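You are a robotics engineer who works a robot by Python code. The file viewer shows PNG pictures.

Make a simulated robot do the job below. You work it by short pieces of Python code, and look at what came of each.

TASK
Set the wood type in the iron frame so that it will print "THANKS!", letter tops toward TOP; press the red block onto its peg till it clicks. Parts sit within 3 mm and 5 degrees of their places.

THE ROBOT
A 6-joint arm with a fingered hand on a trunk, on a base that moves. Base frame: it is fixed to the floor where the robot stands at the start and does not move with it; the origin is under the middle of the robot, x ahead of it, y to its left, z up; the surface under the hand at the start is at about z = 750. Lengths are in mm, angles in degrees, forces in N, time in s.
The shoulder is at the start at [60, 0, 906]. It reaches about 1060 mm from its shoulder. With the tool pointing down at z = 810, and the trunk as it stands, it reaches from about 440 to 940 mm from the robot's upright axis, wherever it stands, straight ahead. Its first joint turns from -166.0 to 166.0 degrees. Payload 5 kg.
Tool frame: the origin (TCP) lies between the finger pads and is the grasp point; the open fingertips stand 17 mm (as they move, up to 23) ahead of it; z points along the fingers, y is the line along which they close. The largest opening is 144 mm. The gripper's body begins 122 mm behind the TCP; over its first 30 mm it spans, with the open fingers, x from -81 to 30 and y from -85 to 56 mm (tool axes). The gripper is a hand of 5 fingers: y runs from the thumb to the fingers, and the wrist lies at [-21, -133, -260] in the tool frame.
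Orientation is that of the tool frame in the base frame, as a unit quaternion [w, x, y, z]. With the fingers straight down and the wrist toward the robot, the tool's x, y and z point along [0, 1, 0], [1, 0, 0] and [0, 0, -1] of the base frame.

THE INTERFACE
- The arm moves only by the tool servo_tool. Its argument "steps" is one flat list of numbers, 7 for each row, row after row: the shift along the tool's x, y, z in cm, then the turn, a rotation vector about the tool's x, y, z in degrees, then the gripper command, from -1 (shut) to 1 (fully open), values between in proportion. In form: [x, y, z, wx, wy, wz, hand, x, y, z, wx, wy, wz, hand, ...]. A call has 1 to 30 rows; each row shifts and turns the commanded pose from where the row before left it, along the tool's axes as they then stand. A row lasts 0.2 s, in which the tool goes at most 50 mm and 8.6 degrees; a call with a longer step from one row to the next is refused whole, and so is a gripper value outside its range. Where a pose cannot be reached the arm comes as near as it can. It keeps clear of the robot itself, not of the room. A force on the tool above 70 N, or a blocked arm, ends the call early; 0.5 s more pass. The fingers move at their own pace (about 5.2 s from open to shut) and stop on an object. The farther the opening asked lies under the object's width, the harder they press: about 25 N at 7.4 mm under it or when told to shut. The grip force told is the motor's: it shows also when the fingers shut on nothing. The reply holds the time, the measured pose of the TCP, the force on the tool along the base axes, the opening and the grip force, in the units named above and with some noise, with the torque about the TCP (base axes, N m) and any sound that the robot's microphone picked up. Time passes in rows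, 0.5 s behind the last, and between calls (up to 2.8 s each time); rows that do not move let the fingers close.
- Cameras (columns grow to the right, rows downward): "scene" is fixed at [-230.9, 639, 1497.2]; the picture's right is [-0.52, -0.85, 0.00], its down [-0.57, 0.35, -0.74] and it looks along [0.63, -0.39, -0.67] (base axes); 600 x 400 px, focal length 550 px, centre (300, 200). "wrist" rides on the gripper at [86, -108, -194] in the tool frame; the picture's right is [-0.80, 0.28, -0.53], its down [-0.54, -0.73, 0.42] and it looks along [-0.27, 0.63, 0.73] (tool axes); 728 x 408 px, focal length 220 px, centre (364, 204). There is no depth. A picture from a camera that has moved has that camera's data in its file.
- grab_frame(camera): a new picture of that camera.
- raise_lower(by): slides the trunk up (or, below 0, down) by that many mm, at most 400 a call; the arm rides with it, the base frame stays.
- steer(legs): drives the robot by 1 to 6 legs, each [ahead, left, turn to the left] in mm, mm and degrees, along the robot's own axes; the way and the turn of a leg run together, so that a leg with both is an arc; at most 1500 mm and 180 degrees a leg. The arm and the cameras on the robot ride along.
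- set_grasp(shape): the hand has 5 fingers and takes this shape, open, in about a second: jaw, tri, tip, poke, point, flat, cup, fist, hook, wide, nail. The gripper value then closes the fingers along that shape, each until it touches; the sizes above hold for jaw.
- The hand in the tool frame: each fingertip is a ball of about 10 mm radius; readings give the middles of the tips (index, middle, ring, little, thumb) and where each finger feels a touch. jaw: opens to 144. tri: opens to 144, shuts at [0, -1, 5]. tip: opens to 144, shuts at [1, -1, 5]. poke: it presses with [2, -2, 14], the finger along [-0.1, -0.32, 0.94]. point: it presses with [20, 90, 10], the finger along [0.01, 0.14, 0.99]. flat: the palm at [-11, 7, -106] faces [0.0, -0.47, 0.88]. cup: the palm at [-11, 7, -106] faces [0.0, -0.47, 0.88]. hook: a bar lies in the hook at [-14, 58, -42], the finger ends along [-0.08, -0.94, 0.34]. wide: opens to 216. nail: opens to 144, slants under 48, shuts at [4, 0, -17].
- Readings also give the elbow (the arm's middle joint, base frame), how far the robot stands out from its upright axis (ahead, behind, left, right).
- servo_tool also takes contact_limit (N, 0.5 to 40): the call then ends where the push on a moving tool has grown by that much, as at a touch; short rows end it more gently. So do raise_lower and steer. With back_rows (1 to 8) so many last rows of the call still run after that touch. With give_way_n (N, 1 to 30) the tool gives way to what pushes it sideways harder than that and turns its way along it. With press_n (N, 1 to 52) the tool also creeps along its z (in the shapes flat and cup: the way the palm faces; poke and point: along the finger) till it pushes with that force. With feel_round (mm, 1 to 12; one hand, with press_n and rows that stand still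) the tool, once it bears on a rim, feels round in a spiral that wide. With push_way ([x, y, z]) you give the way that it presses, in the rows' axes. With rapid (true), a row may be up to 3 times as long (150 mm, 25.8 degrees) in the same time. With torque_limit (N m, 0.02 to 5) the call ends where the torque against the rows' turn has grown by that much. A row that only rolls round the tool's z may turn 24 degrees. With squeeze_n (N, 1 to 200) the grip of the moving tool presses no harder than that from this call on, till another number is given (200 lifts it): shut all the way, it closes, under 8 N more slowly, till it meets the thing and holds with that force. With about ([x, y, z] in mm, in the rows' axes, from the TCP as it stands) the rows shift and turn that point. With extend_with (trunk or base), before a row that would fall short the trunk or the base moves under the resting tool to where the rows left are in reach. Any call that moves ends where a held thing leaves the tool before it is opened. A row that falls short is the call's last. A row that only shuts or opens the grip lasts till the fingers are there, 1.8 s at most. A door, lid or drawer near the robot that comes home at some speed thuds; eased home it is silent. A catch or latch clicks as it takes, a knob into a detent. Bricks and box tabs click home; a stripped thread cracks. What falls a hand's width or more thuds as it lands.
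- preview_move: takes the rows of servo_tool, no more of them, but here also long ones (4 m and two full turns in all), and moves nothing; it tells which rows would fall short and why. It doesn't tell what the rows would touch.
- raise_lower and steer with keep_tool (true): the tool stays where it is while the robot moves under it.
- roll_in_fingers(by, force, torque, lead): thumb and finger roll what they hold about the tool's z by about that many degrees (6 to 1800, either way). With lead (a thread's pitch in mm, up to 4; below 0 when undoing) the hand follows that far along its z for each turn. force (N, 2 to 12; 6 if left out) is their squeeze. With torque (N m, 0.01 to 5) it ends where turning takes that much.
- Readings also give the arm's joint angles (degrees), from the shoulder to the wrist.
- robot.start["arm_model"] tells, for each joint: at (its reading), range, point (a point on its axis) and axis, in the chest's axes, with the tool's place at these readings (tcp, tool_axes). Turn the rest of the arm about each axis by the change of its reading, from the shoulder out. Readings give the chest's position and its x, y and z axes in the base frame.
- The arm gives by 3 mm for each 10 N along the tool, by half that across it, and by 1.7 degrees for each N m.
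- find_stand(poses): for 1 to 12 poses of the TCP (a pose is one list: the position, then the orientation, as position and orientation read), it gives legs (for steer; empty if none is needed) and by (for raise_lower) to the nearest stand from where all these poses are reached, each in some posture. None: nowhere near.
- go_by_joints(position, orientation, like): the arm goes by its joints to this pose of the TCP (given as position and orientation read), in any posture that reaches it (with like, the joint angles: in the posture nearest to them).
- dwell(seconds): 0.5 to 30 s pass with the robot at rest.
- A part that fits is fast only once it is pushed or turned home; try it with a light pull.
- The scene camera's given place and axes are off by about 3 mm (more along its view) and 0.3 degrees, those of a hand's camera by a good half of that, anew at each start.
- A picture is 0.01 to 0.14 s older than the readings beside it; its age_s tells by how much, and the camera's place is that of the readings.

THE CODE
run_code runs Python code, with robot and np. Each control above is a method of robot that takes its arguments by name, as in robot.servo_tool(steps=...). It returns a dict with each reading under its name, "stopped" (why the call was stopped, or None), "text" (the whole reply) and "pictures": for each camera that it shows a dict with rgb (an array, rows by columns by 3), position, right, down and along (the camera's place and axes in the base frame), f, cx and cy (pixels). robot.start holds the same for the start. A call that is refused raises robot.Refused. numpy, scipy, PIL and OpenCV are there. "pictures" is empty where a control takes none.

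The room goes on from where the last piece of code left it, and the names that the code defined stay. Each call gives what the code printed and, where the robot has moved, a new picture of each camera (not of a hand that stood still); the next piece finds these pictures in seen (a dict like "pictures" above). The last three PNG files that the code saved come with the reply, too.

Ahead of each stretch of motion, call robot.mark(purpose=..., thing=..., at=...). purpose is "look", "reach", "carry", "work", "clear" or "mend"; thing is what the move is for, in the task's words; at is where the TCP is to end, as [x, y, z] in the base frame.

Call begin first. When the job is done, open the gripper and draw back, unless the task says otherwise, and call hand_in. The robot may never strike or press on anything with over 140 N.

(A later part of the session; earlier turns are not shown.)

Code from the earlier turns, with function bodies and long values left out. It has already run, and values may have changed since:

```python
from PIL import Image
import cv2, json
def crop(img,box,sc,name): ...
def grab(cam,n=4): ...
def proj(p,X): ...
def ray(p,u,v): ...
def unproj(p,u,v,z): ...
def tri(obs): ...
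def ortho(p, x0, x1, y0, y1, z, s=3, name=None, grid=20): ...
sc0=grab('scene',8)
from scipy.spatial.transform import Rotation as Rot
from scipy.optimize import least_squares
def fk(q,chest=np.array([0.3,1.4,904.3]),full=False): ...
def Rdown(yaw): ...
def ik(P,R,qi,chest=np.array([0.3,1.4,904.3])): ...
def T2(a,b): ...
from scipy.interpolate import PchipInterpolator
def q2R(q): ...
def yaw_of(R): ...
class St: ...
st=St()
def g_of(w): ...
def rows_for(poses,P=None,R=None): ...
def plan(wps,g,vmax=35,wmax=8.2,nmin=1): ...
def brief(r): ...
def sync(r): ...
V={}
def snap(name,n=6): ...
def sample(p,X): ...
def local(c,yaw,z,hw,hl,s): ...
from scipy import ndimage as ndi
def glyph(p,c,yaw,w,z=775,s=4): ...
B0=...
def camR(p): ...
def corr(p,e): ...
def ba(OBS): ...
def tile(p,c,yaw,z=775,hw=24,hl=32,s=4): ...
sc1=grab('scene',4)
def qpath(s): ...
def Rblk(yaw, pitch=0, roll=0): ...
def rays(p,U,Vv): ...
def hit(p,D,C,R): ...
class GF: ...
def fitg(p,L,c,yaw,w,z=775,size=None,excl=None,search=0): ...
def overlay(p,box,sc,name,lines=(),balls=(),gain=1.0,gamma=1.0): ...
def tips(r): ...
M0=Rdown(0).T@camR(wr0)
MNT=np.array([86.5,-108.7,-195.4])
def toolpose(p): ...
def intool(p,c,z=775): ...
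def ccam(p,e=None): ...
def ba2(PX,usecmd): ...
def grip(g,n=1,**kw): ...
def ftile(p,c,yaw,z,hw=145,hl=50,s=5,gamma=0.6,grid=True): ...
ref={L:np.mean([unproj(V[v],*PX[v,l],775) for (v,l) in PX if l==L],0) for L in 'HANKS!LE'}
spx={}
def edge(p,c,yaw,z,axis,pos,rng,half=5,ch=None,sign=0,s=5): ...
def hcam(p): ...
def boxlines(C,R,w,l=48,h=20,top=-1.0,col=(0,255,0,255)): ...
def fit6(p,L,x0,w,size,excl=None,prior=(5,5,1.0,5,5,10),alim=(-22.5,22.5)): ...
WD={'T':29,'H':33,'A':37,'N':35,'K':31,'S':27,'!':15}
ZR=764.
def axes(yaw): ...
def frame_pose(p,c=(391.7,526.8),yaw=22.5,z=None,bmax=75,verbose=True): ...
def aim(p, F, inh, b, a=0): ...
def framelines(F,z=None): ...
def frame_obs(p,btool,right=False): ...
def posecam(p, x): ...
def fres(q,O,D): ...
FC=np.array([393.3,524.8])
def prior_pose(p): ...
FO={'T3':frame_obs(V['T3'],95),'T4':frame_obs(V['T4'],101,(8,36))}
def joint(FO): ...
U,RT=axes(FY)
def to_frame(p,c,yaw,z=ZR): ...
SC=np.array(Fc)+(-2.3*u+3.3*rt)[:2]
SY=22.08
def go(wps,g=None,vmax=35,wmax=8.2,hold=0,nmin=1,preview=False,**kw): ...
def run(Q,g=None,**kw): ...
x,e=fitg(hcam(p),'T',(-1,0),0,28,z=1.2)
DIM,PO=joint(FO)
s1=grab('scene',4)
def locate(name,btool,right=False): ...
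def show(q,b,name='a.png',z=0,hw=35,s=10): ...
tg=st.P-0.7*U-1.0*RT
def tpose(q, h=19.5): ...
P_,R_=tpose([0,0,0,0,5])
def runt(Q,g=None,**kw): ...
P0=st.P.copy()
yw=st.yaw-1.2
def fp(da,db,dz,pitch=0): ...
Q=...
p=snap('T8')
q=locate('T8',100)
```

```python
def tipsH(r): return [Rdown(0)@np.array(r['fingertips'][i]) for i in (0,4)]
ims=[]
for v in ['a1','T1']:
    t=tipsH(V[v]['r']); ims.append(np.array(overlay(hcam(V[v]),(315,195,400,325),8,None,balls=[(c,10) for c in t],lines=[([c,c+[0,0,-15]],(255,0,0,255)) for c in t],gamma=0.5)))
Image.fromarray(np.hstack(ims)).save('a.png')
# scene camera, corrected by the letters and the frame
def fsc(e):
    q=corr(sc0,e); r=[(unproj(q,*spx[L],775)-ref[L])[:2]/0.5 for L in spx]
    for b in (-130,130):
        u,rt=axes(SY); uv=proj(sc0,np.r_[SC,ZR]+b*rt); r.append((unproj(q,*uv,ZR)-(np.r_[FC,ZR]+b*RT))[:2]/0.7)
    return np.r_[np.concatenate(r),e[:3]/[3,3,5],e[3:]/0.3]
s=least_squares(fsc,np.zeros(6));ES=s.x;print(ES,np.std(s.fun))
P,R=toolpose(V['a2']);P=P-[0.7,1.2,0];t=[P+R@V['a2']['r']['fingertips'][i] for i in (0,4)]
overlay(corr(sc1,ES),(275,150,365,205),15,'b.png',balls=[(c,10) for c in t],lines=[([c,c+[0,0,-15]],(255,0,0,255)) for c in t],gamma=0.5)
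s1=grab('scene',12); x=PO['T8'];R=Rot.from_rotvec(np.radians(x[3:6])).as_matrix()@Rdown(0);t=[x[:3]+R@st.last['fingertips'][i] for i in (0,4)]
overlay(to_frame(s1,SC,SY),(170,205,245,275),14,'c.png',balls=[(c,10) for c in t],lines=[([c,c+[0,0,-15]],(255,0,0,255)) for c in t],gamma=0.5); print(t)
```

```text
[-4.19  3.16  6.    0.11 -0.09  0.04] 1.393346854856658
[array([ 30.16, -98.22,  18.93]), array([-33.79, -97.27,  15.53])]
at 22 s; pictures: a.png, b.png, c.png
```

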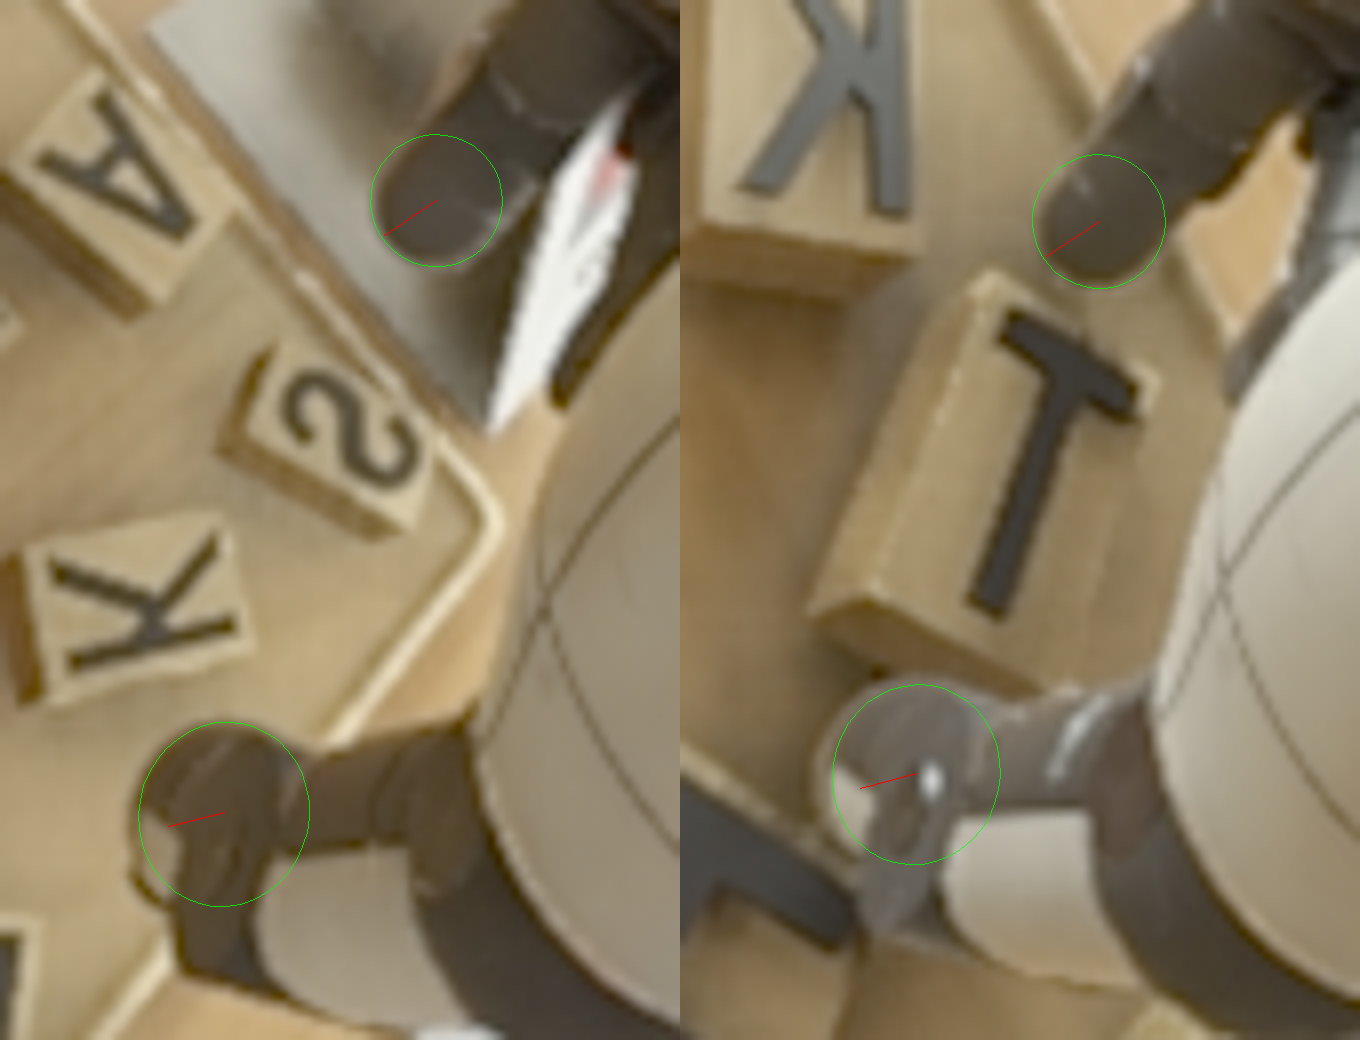

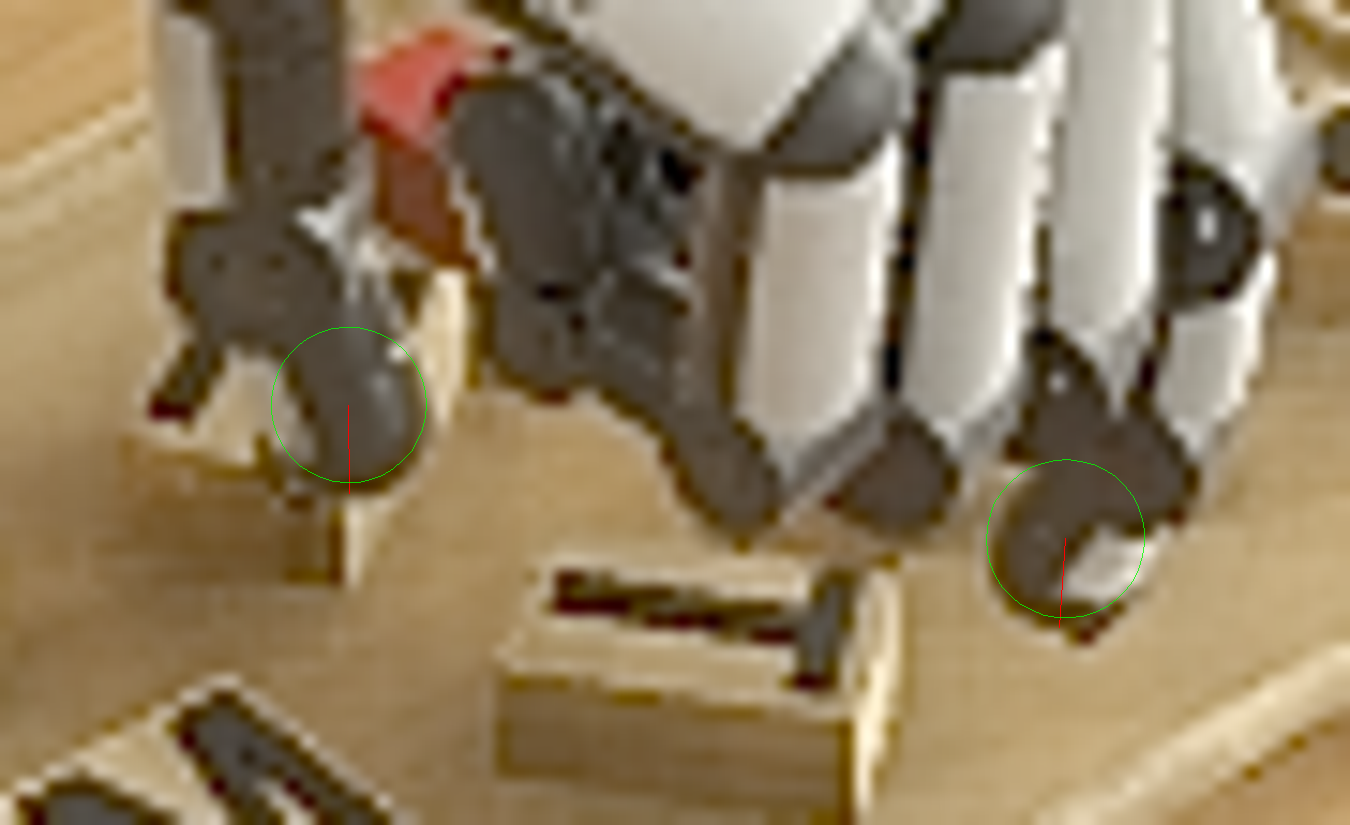

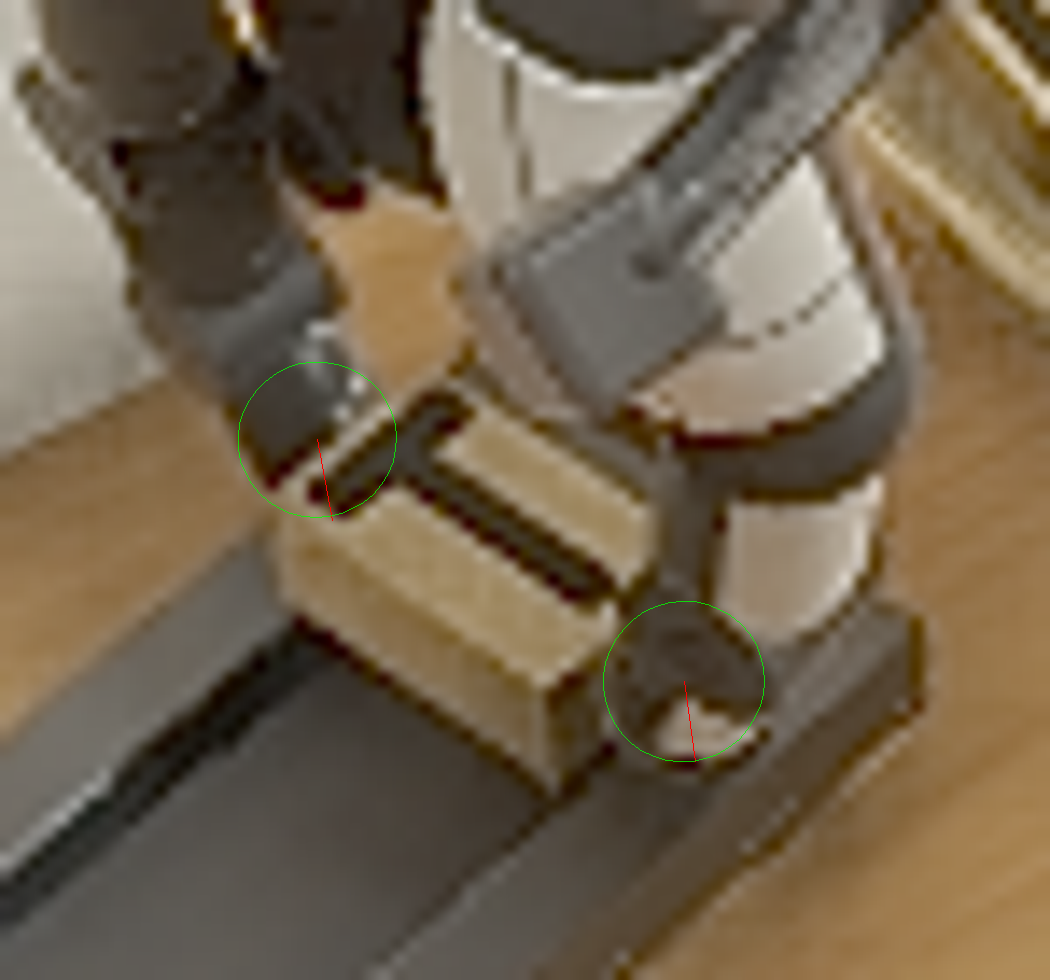

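```python
def tpose(q,h=19.5):
    # q: x,y,z,yaw,pitch,roll ; roll>0 lowers the tool's +x side
    q=np.r_[q,0,0][:6]
    R0=Rdown(q[3]);R=R0@Rot.from_rotvec([-np.radians(q[4]),-np.radians(q[5]),0]).as_matrix()
    return np.array(q[:3])+R0@[0,0,h]-R@[0,0,h],R
P_,R_=tpose([0,0,0,0,0,10]); assert (R_@[15,0,0])[2]<0
def snap(name,n=6):
    ps=[robot.grab_frame(camera='wrist')['pictures']['wrist'] for i in range(n)]
    p=dict(ps[0]); p['rgb']=np.mean([q['rgb'].astype(float) for q in ps],0)
    p['r']=st.last; p['cmd']=(st.P.copy(),st.yaw); p['cmdR']=st.R.copy(); V[name]=p; return p
def ccam(p,e=None):
    P,yaw=p['cmd'];R=p.get('cmdR',Rdown(yaw));q=dict(p);q['position']=P+R@MNT;q['right'],q['down'],q['along']=(R@M0).T
    return q if e is None else corr(q,e)
def held(name,L,zg,flip=0,**kw):
    x,e=fitg(hcam(V[name]),L,(-0.5,-0.5),flip,WD[L]-1,z=zg,**kw); y=PO[name];R=Rot.from_rotvec(np.radians(y[3:])).as_matrix()
    c=y[:3]+R@[x[0],x[1],zg-21]; u=R@axes(x[2]-flip)[0]; yaw=np.degrees(np.arctan2(u[1],u[0]))
    print('in hand',x,'%.2f'%e,'| underside a %.2f b %.2f h %.2f yaw %.2f'%(c[0],-c[1],c[2],yaw)); return np.array([c[0],-c[1],c[2],yaw])
WD['T']=30
h=held('T8','T',1.2)
cur=np.r_[st.P+st.R@[0,0,19.5]+[0,0,19.5]]; print(cur)
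tg=cur+(0-h[0])*U+(100.8-h[1])*RT; yw=st.yaw-h[3]
Q=[[*(cur+(tg-cur)*t)[:2],z,st.yaw+(yw-st.yaw)*t,5*(1-t),10*t] for t,z in [(0.25,787),(0.5,788),(0.75,788.5),(1,788.5),(1,788.5)]]
print(robot.preview_move(steps=rows_for([(*tpose(q),-1) for q in Q]))['text'][:60])
robot.mark(purpose="mend",thing="wood type T",at=list(map(float,Q[-1][:3])))
r=runt(Q)
p=snap('T9'); q=locate('T9',100); h=held('T9','T',1.2); show(q,100)
```

```text
in hand [ 0.82 -0.35  0.73 23.76 40.03] 0.22 | underside a 1.60 b 98.15 h 2.37 yaw -0.75
[428.96 433.64 785.7 ]
every row is in reach
fingertips at the last pose, as now be
t 23.4 stop None pos [428.7, 433.8, 788.0] yaw 21.35 zaxis [ 3.7  -9.16] F [0.0, 0.3, 0.1] T [-0.01, -0.03, 0.01] w 42.1 gf 9.1
   tips [0.3, 30.7, 5.8] [-0.4, -33.3, 3.6] q [-59.9, 11.1, 0.0, 112.8, -60.2, 47.1, 56.1] chest [-0.2, 2.4, 906.2] cmd [427.25 433.73 788.2 ] 21.39
    {'touch': [[-0.1, 24.2, 5.8], None, None, None, [-0.1, -23.6, 3.6]], "joints allow a turn about the tool's z of": [130.0, -20.0]}
tool in frame [ -0.12 -97.08  22.67  -9.52  -0.08  -0.56] cmd [ -3.15 -97.14  24.2  -10.     0.08  -0.91] rms 1.43
in hand [ 0.6  -0.44  0.11 23.37 39.9 ] 0.23 | underside a 0.49 b 100.79 h 3.22 yaw -0.44
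at 23 s; pictures: scene, wrist, a.png
```

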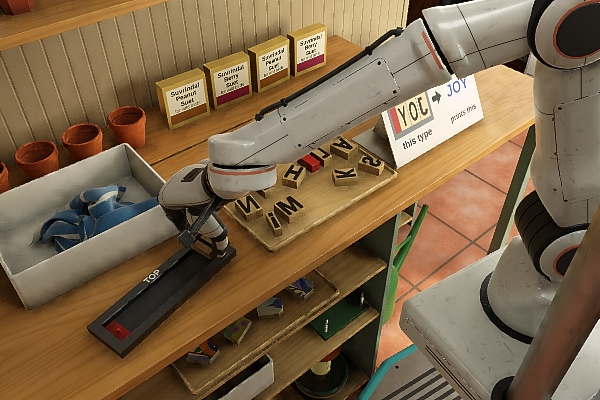

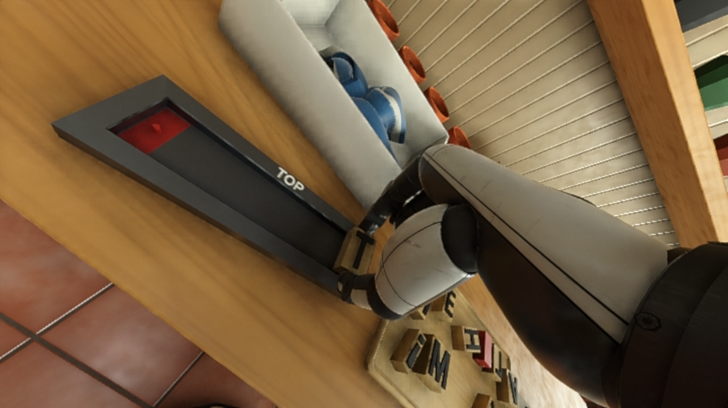

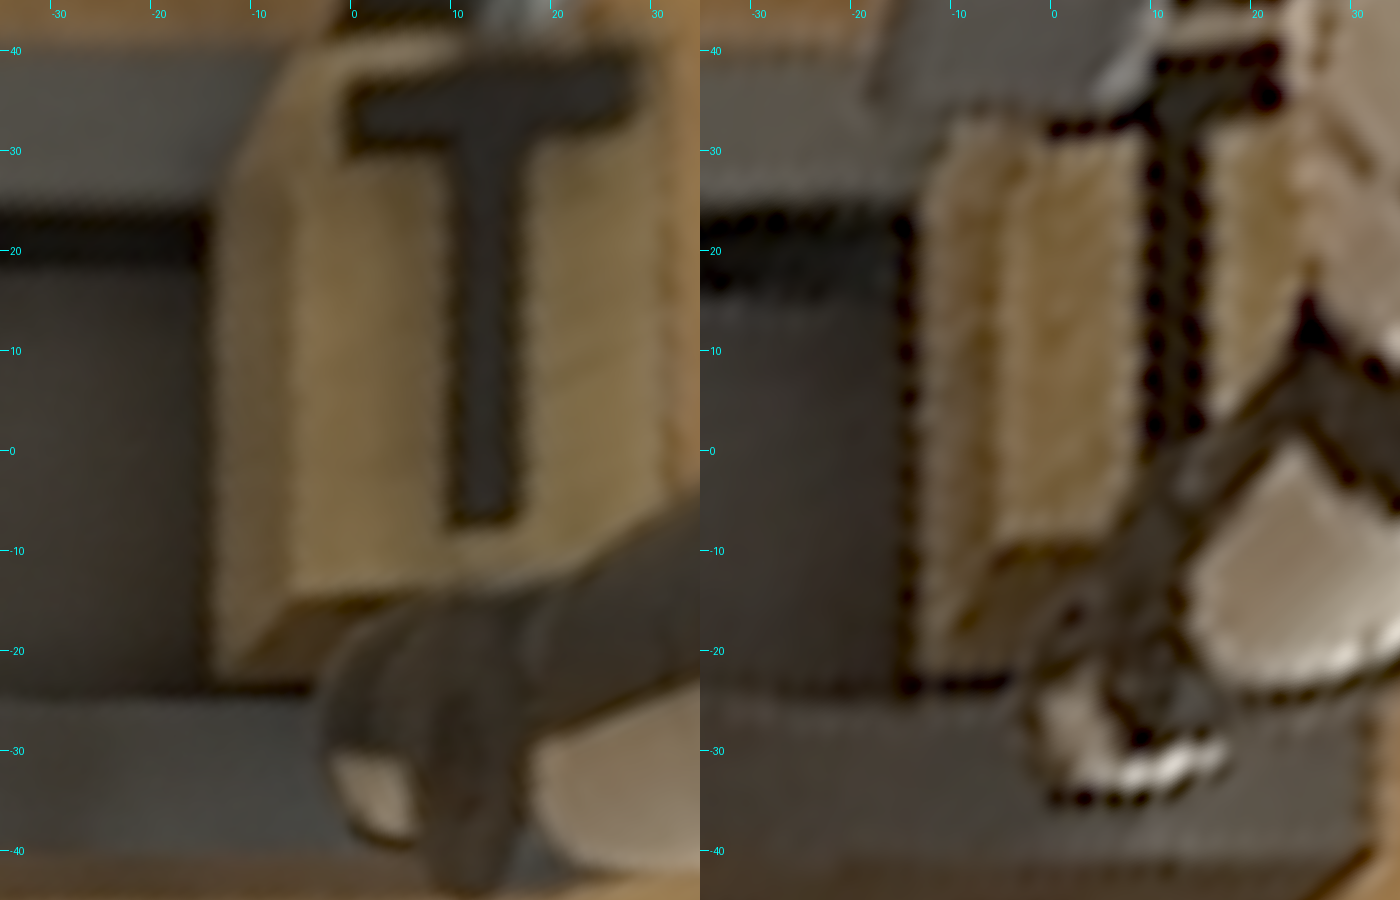

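```python
tg=tg-0.55*U; yw=yw+0.3
Q=[[tg[0],tg[1],z,yw,0,10] for z in [788.5,787.7,786.8,785.8,784.8,783.8,782.8,781.8,780.8]]
robot.mark(purpose="carry",thing="wood type T",at=list(map(float,Q[-3][:3])))
r=runt(Q,contact_limit=2.5)
p=snap('T10'); q=locate('T10',100); h=held('T10','T',1.2); show(q,100); print(fres(q,FO['T10'],DIM))
```

```text
t 25.4 stop stopped in row 7: the force on the tool changed by as much as was asked; the commanded pose now lies on the row's line, as far along as the tool got pos [428.7, 433.9, 784.2] yaw 21.93 zaxis [ 3.78 -8.89] F [1.8, 1.4, 0.4] T [0.05, 0.02, -0.01] w 41.7 gf 9.3
   tips [0.3, 30.7, 5.8] [-0.4, -33.3, 3.6] q [-59.8, 11.2, 0.0, 113.2, -60.4, 46.3, 56.5] chest [-0.2, 2.3, 906.2] cmd [426.72 433.51 783.9 ] 21.69
    {'touch': [[0.5, 23.4, 6.7], None, None, None, [0.5, -23.6, 4.6]], "joints allow a turn about the tool's z of": [130.0, -20.0], 'stopped in row 7': "the force on the tool changed by as much as was asked; the commanded pose now lies on the row's line, as far along as the tool got"}
tool in frame [ -1.15 -96.65  19.73  -9.63  -0.06  -0.11] cmd [ -3.71 -97.14  19.9  -10.     0.05  -0.61] rms 3.23
in hand [ 1.04 -0.61 -0.28 22.55 39.86] 0.23 | underside a -0.10 b 100.56 h 0.31 yaw -0.38
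[  0.11  -0.13  -0.01  -0.06   0.09  -0.08   0.09  -0.11   0.44   0.08  -0.04  -0.11  -0.21   0.04  -0.38   0.11  -0.45   0.17  -0.82   0.2    0.32   0.15
   0.59   0.13   0.34  -1.71  -3.32   0.17  -1.73   0.1    0.85   1.06   0.62   0.1  -22.54  -0.04  -0.02   0.05  -0.08  -0.21  -0.     0.36  -0.01   0.7 ]
at 25 s; pictures: scene, wrist, a.png
```

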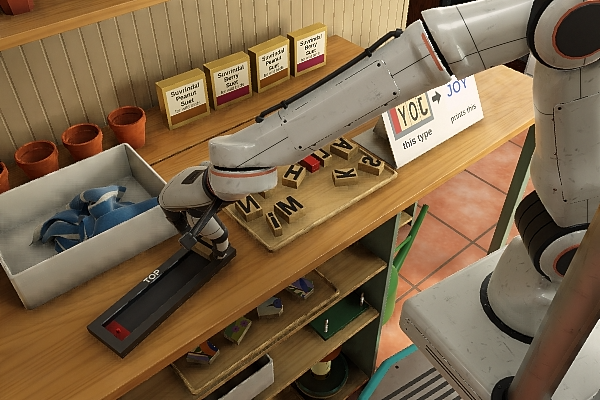

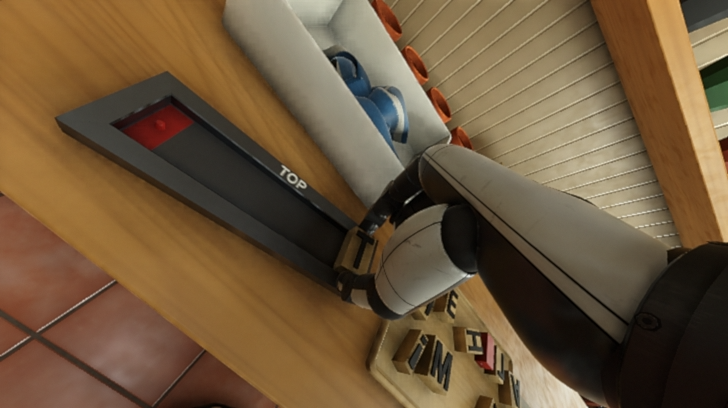

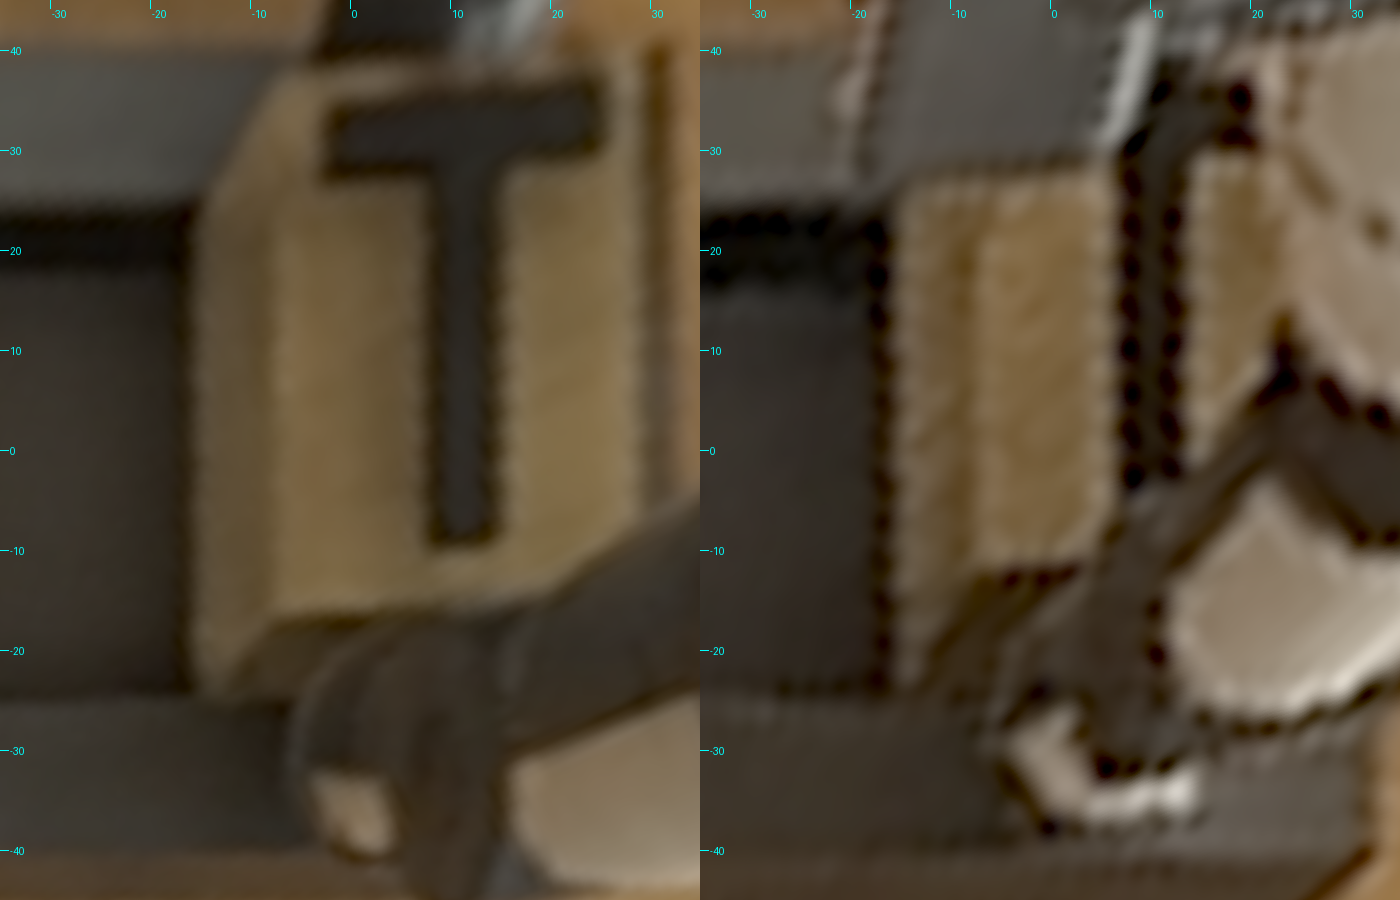

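```python
robot.mark(purpose="clear",thing="wood type T",at=list(map(float,st.P)))
r=grip(g_of(60))
p=snap('T11'); q=locate('T11',100); print(fitg(q,'T',(0,-100.5),0,29,z=11,search=4)); show(q,100,z=10)
```

```text
t 26.9 stop None pos [428.5, 433.8, 784.0] yaw 22.03 zaxis [ 3.82 -9.05] F [0.2, 0.0, 0.8] T [-0.05, 0.0, 0.02] w 60.4 gf 0.1
   tips [-0.3, 40.7, 5.8] [0.3, -40.3, 5.2] q [-59.8, 11.2, 0.0, 113.3, -60.4, 46.3, 56.5] chest [-0.3, 2.3, 906.2] cmd [426.72 433.51 783.9 ] 21.69
    {'mean force': [0.2, -0.03, 0.32], "joints allow a turn about the tool's z of": [130.0, -20.0]}
tool in frame [ -1.5  -96.4   19.48  -9.73  -0.21  -0.18] cmd [ -3.71 -97.14  19.9  -10.     0.05  -0.61] rms 0.81
(array([  0.55, -98.78,  -0.25,  25.08,  40.06]), np.float64(0.16265319252353566))
at 27 s; pictures: scene, wrist, a.png
```

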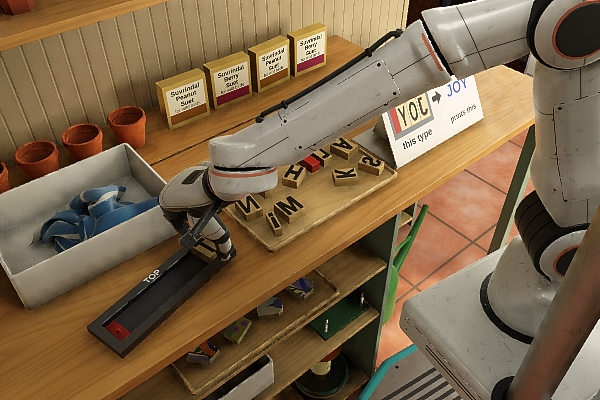

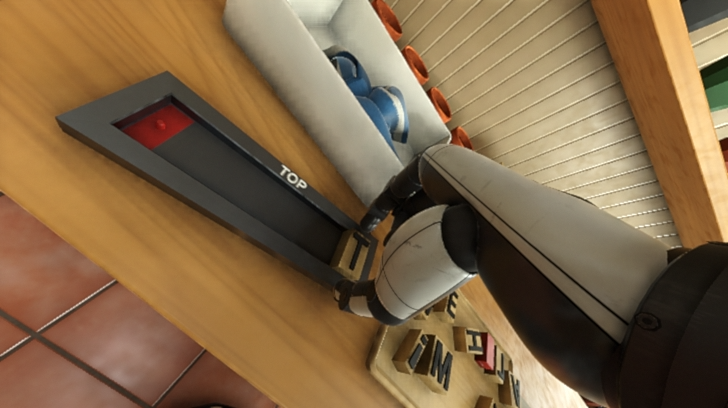

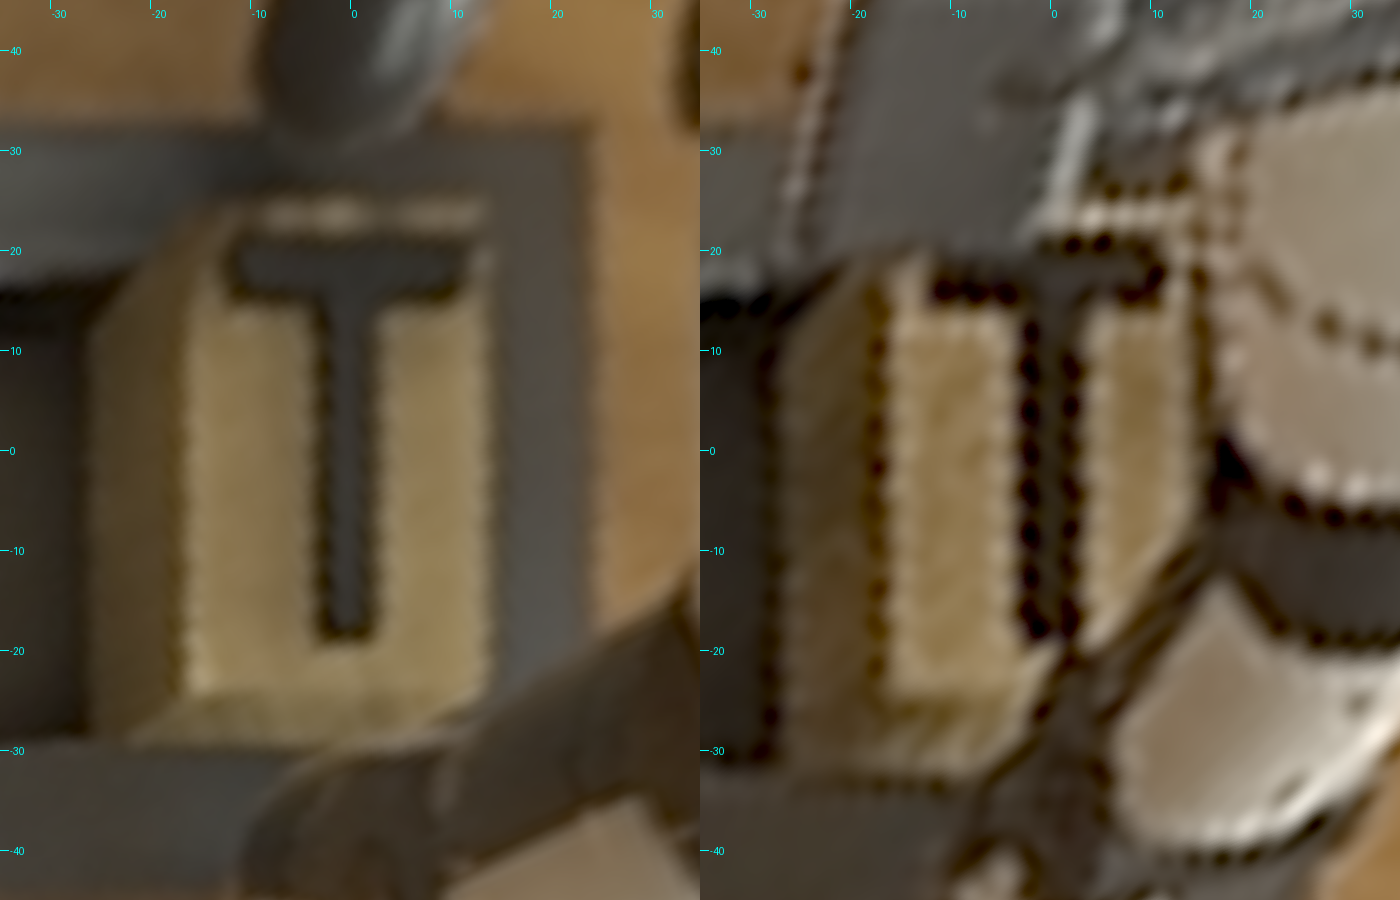

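```python
import re
st.q=np.array([tg[0],tg[1],784.2,yw,0,10.])
def plan6(wps,vmax=35,wmax=8.2):
    W=np.array([st.q]+[np.r_[w,0,0][:6] for w in wps],float)
    cost=lambda D: np.maximum(np.linalg.norm(np.diff(D[:,:3],axis=0),axis=1)/vmax,np.linalg.norm(np.diff(D[:,3:],axis=0),axis=1)/wmax)
    t=np.r_[0,np.cumsum(np.sqrt(cost(W))+1e-3)]; f=PchipInterpolator(t,W,axis=0)
    tt=np.linspace(0,t[-1],1500); c=np.r_[0,np.cumsum(cost(f(tt))+1e-9)]; T=c[-1]
    head=[0.35,0.7];tail=[0.7,0.4,0.15]
    if T>3: n=int(np.ceil(T-2.3)); s=np.cumsum(head+[(T-2.3)/n]*n+tail)
    else: s=np.cumsum([0.2,0.33,0.3,0.17])*T
    return f(np.interp(s,c,tt))
def run6(Q,g=None,**kw):
    Q=np.array([np.r_[q,0,0][:6] for q in Q],float); G=np.broadcast_to(st.g if g is None else g,len(Q))
    for i in range(0,len(Q),30):
        QQ=Q[i:i+30];GG=G[i:i+30]
        r=robot.servo_tool(steps=rows_for([(*tpose(q),gg) for q,gg in zip(QQ,GG)]),**kw); st.last=r; k=len(QQ)
        if r['stopped'] and 'row ' in r['stopped']: k=min(k,int(re.search(r'row (\d+)',r['stopped']).group(1)))
        end=QQ[k-1].copy(); st.g=float(GG[k-1])
        if r['stopped']: end[2]=r['position'][2]
        st.q=end; st.P,st.R=tpose(end); st.yaw=float(end[3])
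        if r['stopped']: break
    brief(r); return r
def check(Q):
    k=int(np.ceil(len(Q)/30)); t=robot.preview_move(steps=rows_for([(*tpose(q),st.g) for q in Q[::-1][::k][::-1]]))['text'].split('fingertips')[0].strip(); print(len(Q),t); return t.startswith('every row')
def mark(pu,th,at): robot.mark(purpose=pu,thing=th,at=[round(float(v),1) for v in at[:3]])
Q=plan6([(st.q[0],st.q[1]-3,808,21,0,6),(470,310,835,-15),(522,197.2,812,-53.3),(522,197.2,801,-53.3)],vmax=30)
assert check(Q)
mark("reach","wood type H",(522,197,777.5))
r=run6(Q,[g_of(60)]*4+[g_of(54)]*(len(Q)-4))
def look(name,L,c,yaw,search=4):
    p=snap(name); out=[]
    for q in (p,ccam(p)):
        x,e=fitg(q,L,c,yaw,WD[L]-1,search=search); P,R=toolpose(q); 
        out.append(np.r_[(x[:2]-P[:2]),(x[2]-yaw_of(R)+90)%180-90]); print(L,x,'%.2f'%e,'rel',out[-1],'z',P[2])
    return np.mean(out,0)
d=look('H0','H',(522.8,196),-53.3)
overlay(V['H0'],(260,190,420,340),6,'a.png',gamma=0.7)
```

```text
14 every row is in reach
t 30.1 stop None pos [524.0, 196.7, 800.0] yaw -53.02 zaxis [-0.07  0.22] F [0.3, -0.4, 0.3] T [0.02, -0.01, -0.03] w 54.9 gf 0.0
   tips [0.2, 36.6, 6.4] [-0.3, -37.7, 4.9] q [-38.3, 9.7, 0.0, 112.5, -62.9, 77.2, 90.0] chest [0.0, 1.9, 906.2] cmd [522.  197.2 801. ] -53.3
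    {"joints allow a turn about the tool's z of": [140.0, -60.0]}
H [523.46 194.09 -54.1   26.76  42.31] 0.33 rel [ 0.29 -1.84 -1.04] z 799.3829656745208
H [522.28 194.2  -54.36  26.96  42.62] 0.32 rel [ 0.28 -3.   -1.06] z 800.9999999999999
at 30 s; pictures: scene, wrist, a.png
```

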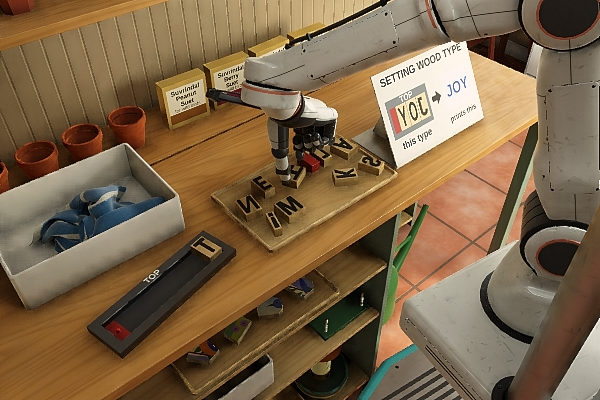

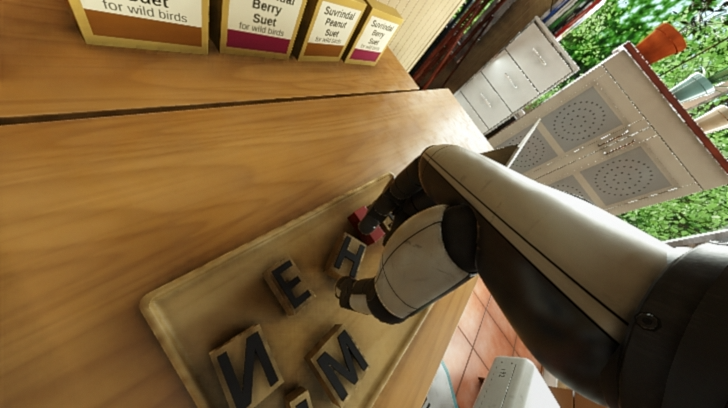

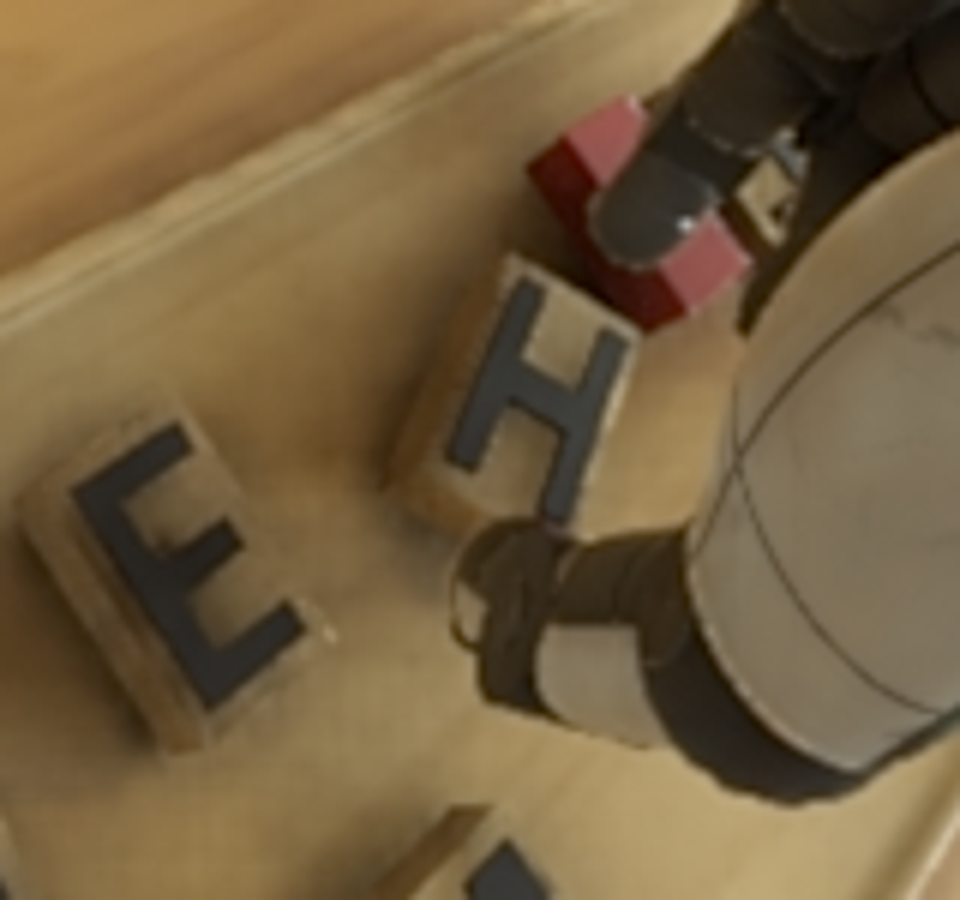

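```python
def mk(poly):
    m=np.zeros((408,728),np.uint8); cv2.fillPoly(m,[np.round(np.array(poly)*16-8).astype(np.int32)],1,cv2.LINE_8,4); return ndi.binary_dilation(m>0,iterations=1)
EXO=mk([(335,285),(340,278),(346.7,275.5),(360,279),(375,277.5),(380,253),(386.7,236.7),(420,210),(420,330),(335,310)])
EXC=mk([(335.7,281),(340,274),(347,271),(357,275),(375,274),(380,254),(388.6,237),(420,210),(420,330),(335,310)])
def look(name,L,c,yaw,search=4,new=True):
    p=snap(name) if new else V[name]; out=[]
    for q in (p,ccam(p)):
        x,e=fitg(q,L,c,yaw,WD[L]-1,search=search,excl=EXO); P,R=toolpose(q); 
        out.append(np.r_[(x[:2]-P[:2]),(x[2]-yaw_of(R)+90)%180-90]); print(L,x,'%.2f'%e,'rel',out[-1],'z %.1f'%P[2])
    return np.mean(out,0)
d=look('H0','H',(522.8,195),-53.3,new=False)
def descend(L,d,z=777.8,yoff=0.5):
    yw=st.yaw+d[2]; t=st.q[:3]+np.r_[d[:2],0]-Rdown(yw)@[-0.4,yoff,0]
    mark("reach","wood type "+L if L!='R' else 'red block',(t[0],t[1],z))
    return run6(plan6([(t[0],t[1],z+15,yw),(t[0],t[1],z,yw)],vmax=8))
assert np.abs(d).max()<5
r=descend('H',d,yoff=1.0)
p=snap('H1'); x,e=fitg(hcam(p),'H',(1,-0.4),0,32,z=-2.5,excl=EXO,search=4); print(x,e)
assert e<0.35 and abs(x[1])<2.5 and abs(x[0])<4
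r=grip(-1,squeeze_n=8)
p=snap('H2'); x,e=fitg(hcam(p),'H',(0,-0.4),0,32,z=-2.5,excl=EXC,search=2); print(x,e)
overlay(hcam(p),(310,200,405,310),8,'a.png',lines=boxlines(np.r_[x[:2],-2.5],Rblk(x[2]),33),gamma=0.6)
```

```text
H [523.63 193.79 -53.78  26.8   41.37] 0.30 rel [ 0.47 -2.14 -0.73] z 799.4
H [522.44 193.93 -54.08  27.02  41.74] 0.29 rel [ 0.44 -3.27 -0.78] z 801.0
t 31.2 stop None pos [525.4, 197.4, 778.8] yaw -53.89 zaxis [-0.18  0.18] F [0.2, 1.0, 0.3] T [0.04, 0.0, -0.03] w 54.9 gf 0.2
   tips [0.2, 36.6, 6.4] [-0.3, -37.7, 4.9] q [-38.2, 12.0, 0.0, 113.1, -62.9, 75.1, 93.3] chest [0.1, 1.9, 906.2] cmd [522.19 195.54 777.8 ] -54.05
    {"joints allow a turn about the tool's z of": [140.0, -60.0]}
[ 1.75 -2.65  0.28 26.35 40.94] 0.3827938180608043
Traceback (most recent call last):
  File "code34", line 20, in <module>
    assert e<0.35 and abs(x[1])<2.5 and abs(x[0])<4
           ^^^^^^^^^^^^^^^^^^^^^^^^^^^^^^^^^^^^^^^^
AssertionError
at 31 s; pictures: scene, wrist
```

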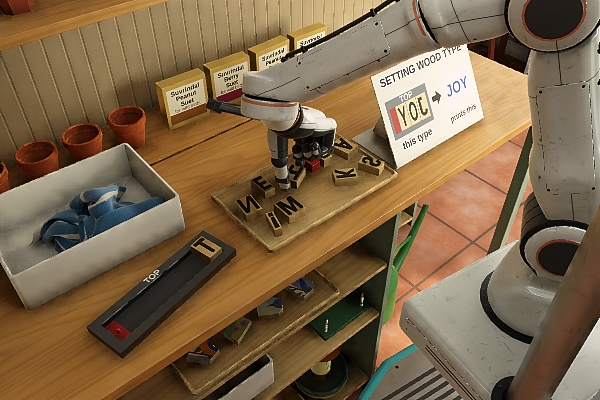

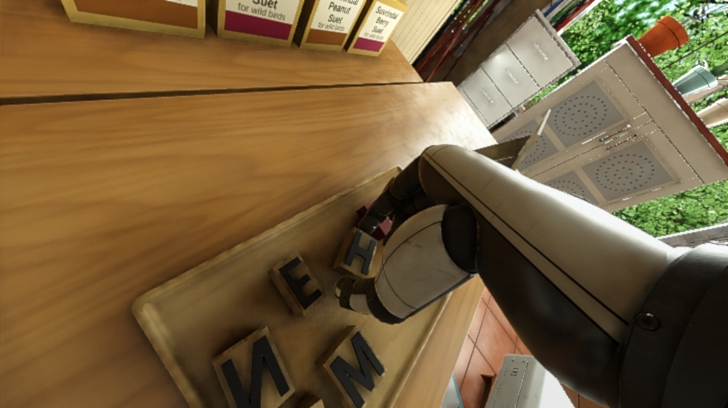

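```python
p=V['H1'];print(toolpose(p)[0],toolpose(p)[1][:,2]*57.3)
REF={L:(ref[L][:2],B0[L][1],B0[L][2]) for L in ref}
def trayloc(name,Ls):
    p=V[name];O=[]
    for L in Ls:
        x,e=fitg(p,L,*REF[L],excl=EXO); O.append((L,proj(p,np.r_[x[:2],775]))); print('  ',L,x,x[:2]-REF[L][0],'%.2f'%e)
    pr=[]
    for P,R in (toolpose(p),toolpose(ccam(p)),(np.array(p['r']['position']),q2R(p['r']['orientation']))):
        pr.append(np.r_[P,np.degrees(Rot.from_matrix(R@p['cmdR'].T).as_rotvec())])
    pr=np.mean(pr,0)
    def cam(y):
        R=Rot.from_rotvec(np.radians(y[3:])).as_matrix()@p['cmdR'];q=dict(p);q['position']=y[:3]+R@MNT;q['right'],q['down'],q['along']=(R@M0).T;return q
    s=least_squares(lambda y:np.r_[np.ravel([(unproj(cam(y),*uv,775)[:2]-REF[L][0])/0.3 for L,uv in O]),(y-pr)/[1.5,1.5,.6,.15,.15,.2]],pr)
    print('tool',s.x,'prior',pr); return cam(s.x),s.x
q,y=trayloc('H0','EN');q,y=trayloc('H1','EN')
x,e=fitg(hcam(p),'H',(1,-2),0,32,z=775-y[2],excl=EXO); print(x,e)
overlay(hcam(p),(310,200,405,310),8,'a.png',lines=boxlines(np.r_[x[:2],775-y[2]],Rblk(x[2]),33),gamma=0.6)
```

```text
[526.62 197.25 777.66] [ -0.2   -0.01 -57.3 ]
   E [ 527.11  264.41 -171.16   19.36   40.16] [-0.99 -1.82] 0.21
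   N [486.04 318.28   1.43  28.8   40.5 ] [-1.22 -1.75] 0.28
tool [524.09 197.76 799.88   0.11   0.03   0.14] prior [523.05 196.61 800.13   0.13   0.04   0.17]
   E [ 528.8   265.22 -171.29   19.51   39.89] [ 0.7  -1.01] 0.35
   N [487.65 319.48   1.44  28.99  41.08] [ 0.39 -0.55] 0.31
tool [525.89 197.98 777.63   0.02   0.13   0.12] prior [524.74 196.73 778.09   0.06   0.13   0.13]
[ 1.83 -2.71  0.27 26.41 40.99] 0.38114036527680484
at 31 s; pictures: a.png
```

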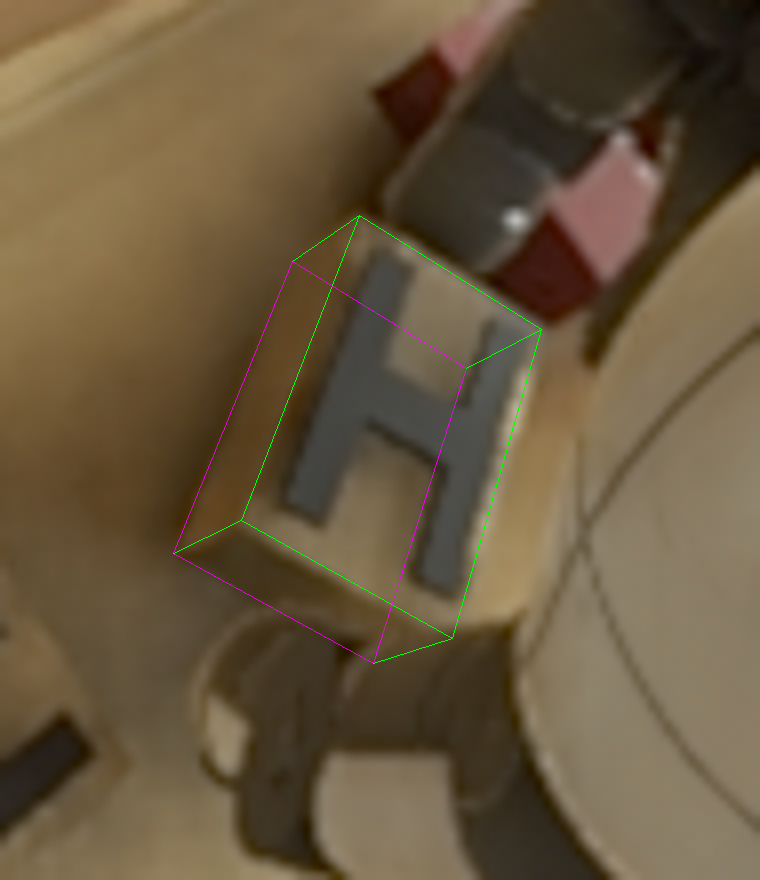

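```python
# my record of the commanded pose slipped by about 3 mm at a stop; put it right
st.q[:2]+=[2.6,1.1]; st.P,st.R=tpose(st.q)
t=st.q.copy(); t[:3]+=st.R@[-2.3,1.0,0]
mark("reach","wood type H",t)
r=run6([t,t,t],[st.g,-1,-1],squeeze_n=8)
def inhand(name,L,zg=-2.6,flip=0,img='a.png'):
    p=snap(name); x,e=fitg(hcam(p),L,(0,-0.4),flip,WD[L]-1,z=zg,excl=EXC,search=2); print('in hand',x,'%.2f'%e)
    if img: overlay(hcam(p),(310,200,405,310),8,img,lines=boxlines(np.r_[x[:2],zg],Rblk(x[2]),WD[L]),gamma=0.6)
    return x
x=inhand('H2','H')
```

```text
t 32.9 stop None pos [522.8, 194.3, 777.8] yaw -53.89 zaxis [-0.18  0.18] F [0.6, -0.2, 0.9] T [-0.01, -0.03, 0.0] w 45.1 gf 8.4
   tips [1.4, 31.3, 4.7] [-0.3, -33.1, 4.1] q [-38.1, 11.6, 0.0, 113.7, -62.9, 74.9, 93.3] chest [0.0, 1.9, 906.2] cmd [523.52 194.48 777.8 ] -54.05
    {'mean force': [0.13, -0.09, -0.23], 'touch': [[0.8, 23.7, 5.5], None, None, None, [0.0, -23.8, 3.3]], "joints allow a turn about the tool's z of": [140.0, -60.0]}
in hand [ 0.5   0.32 -0.05 26.58 41.15] 0.41
at 33 s; pictures: scene, wrist, a.png
```

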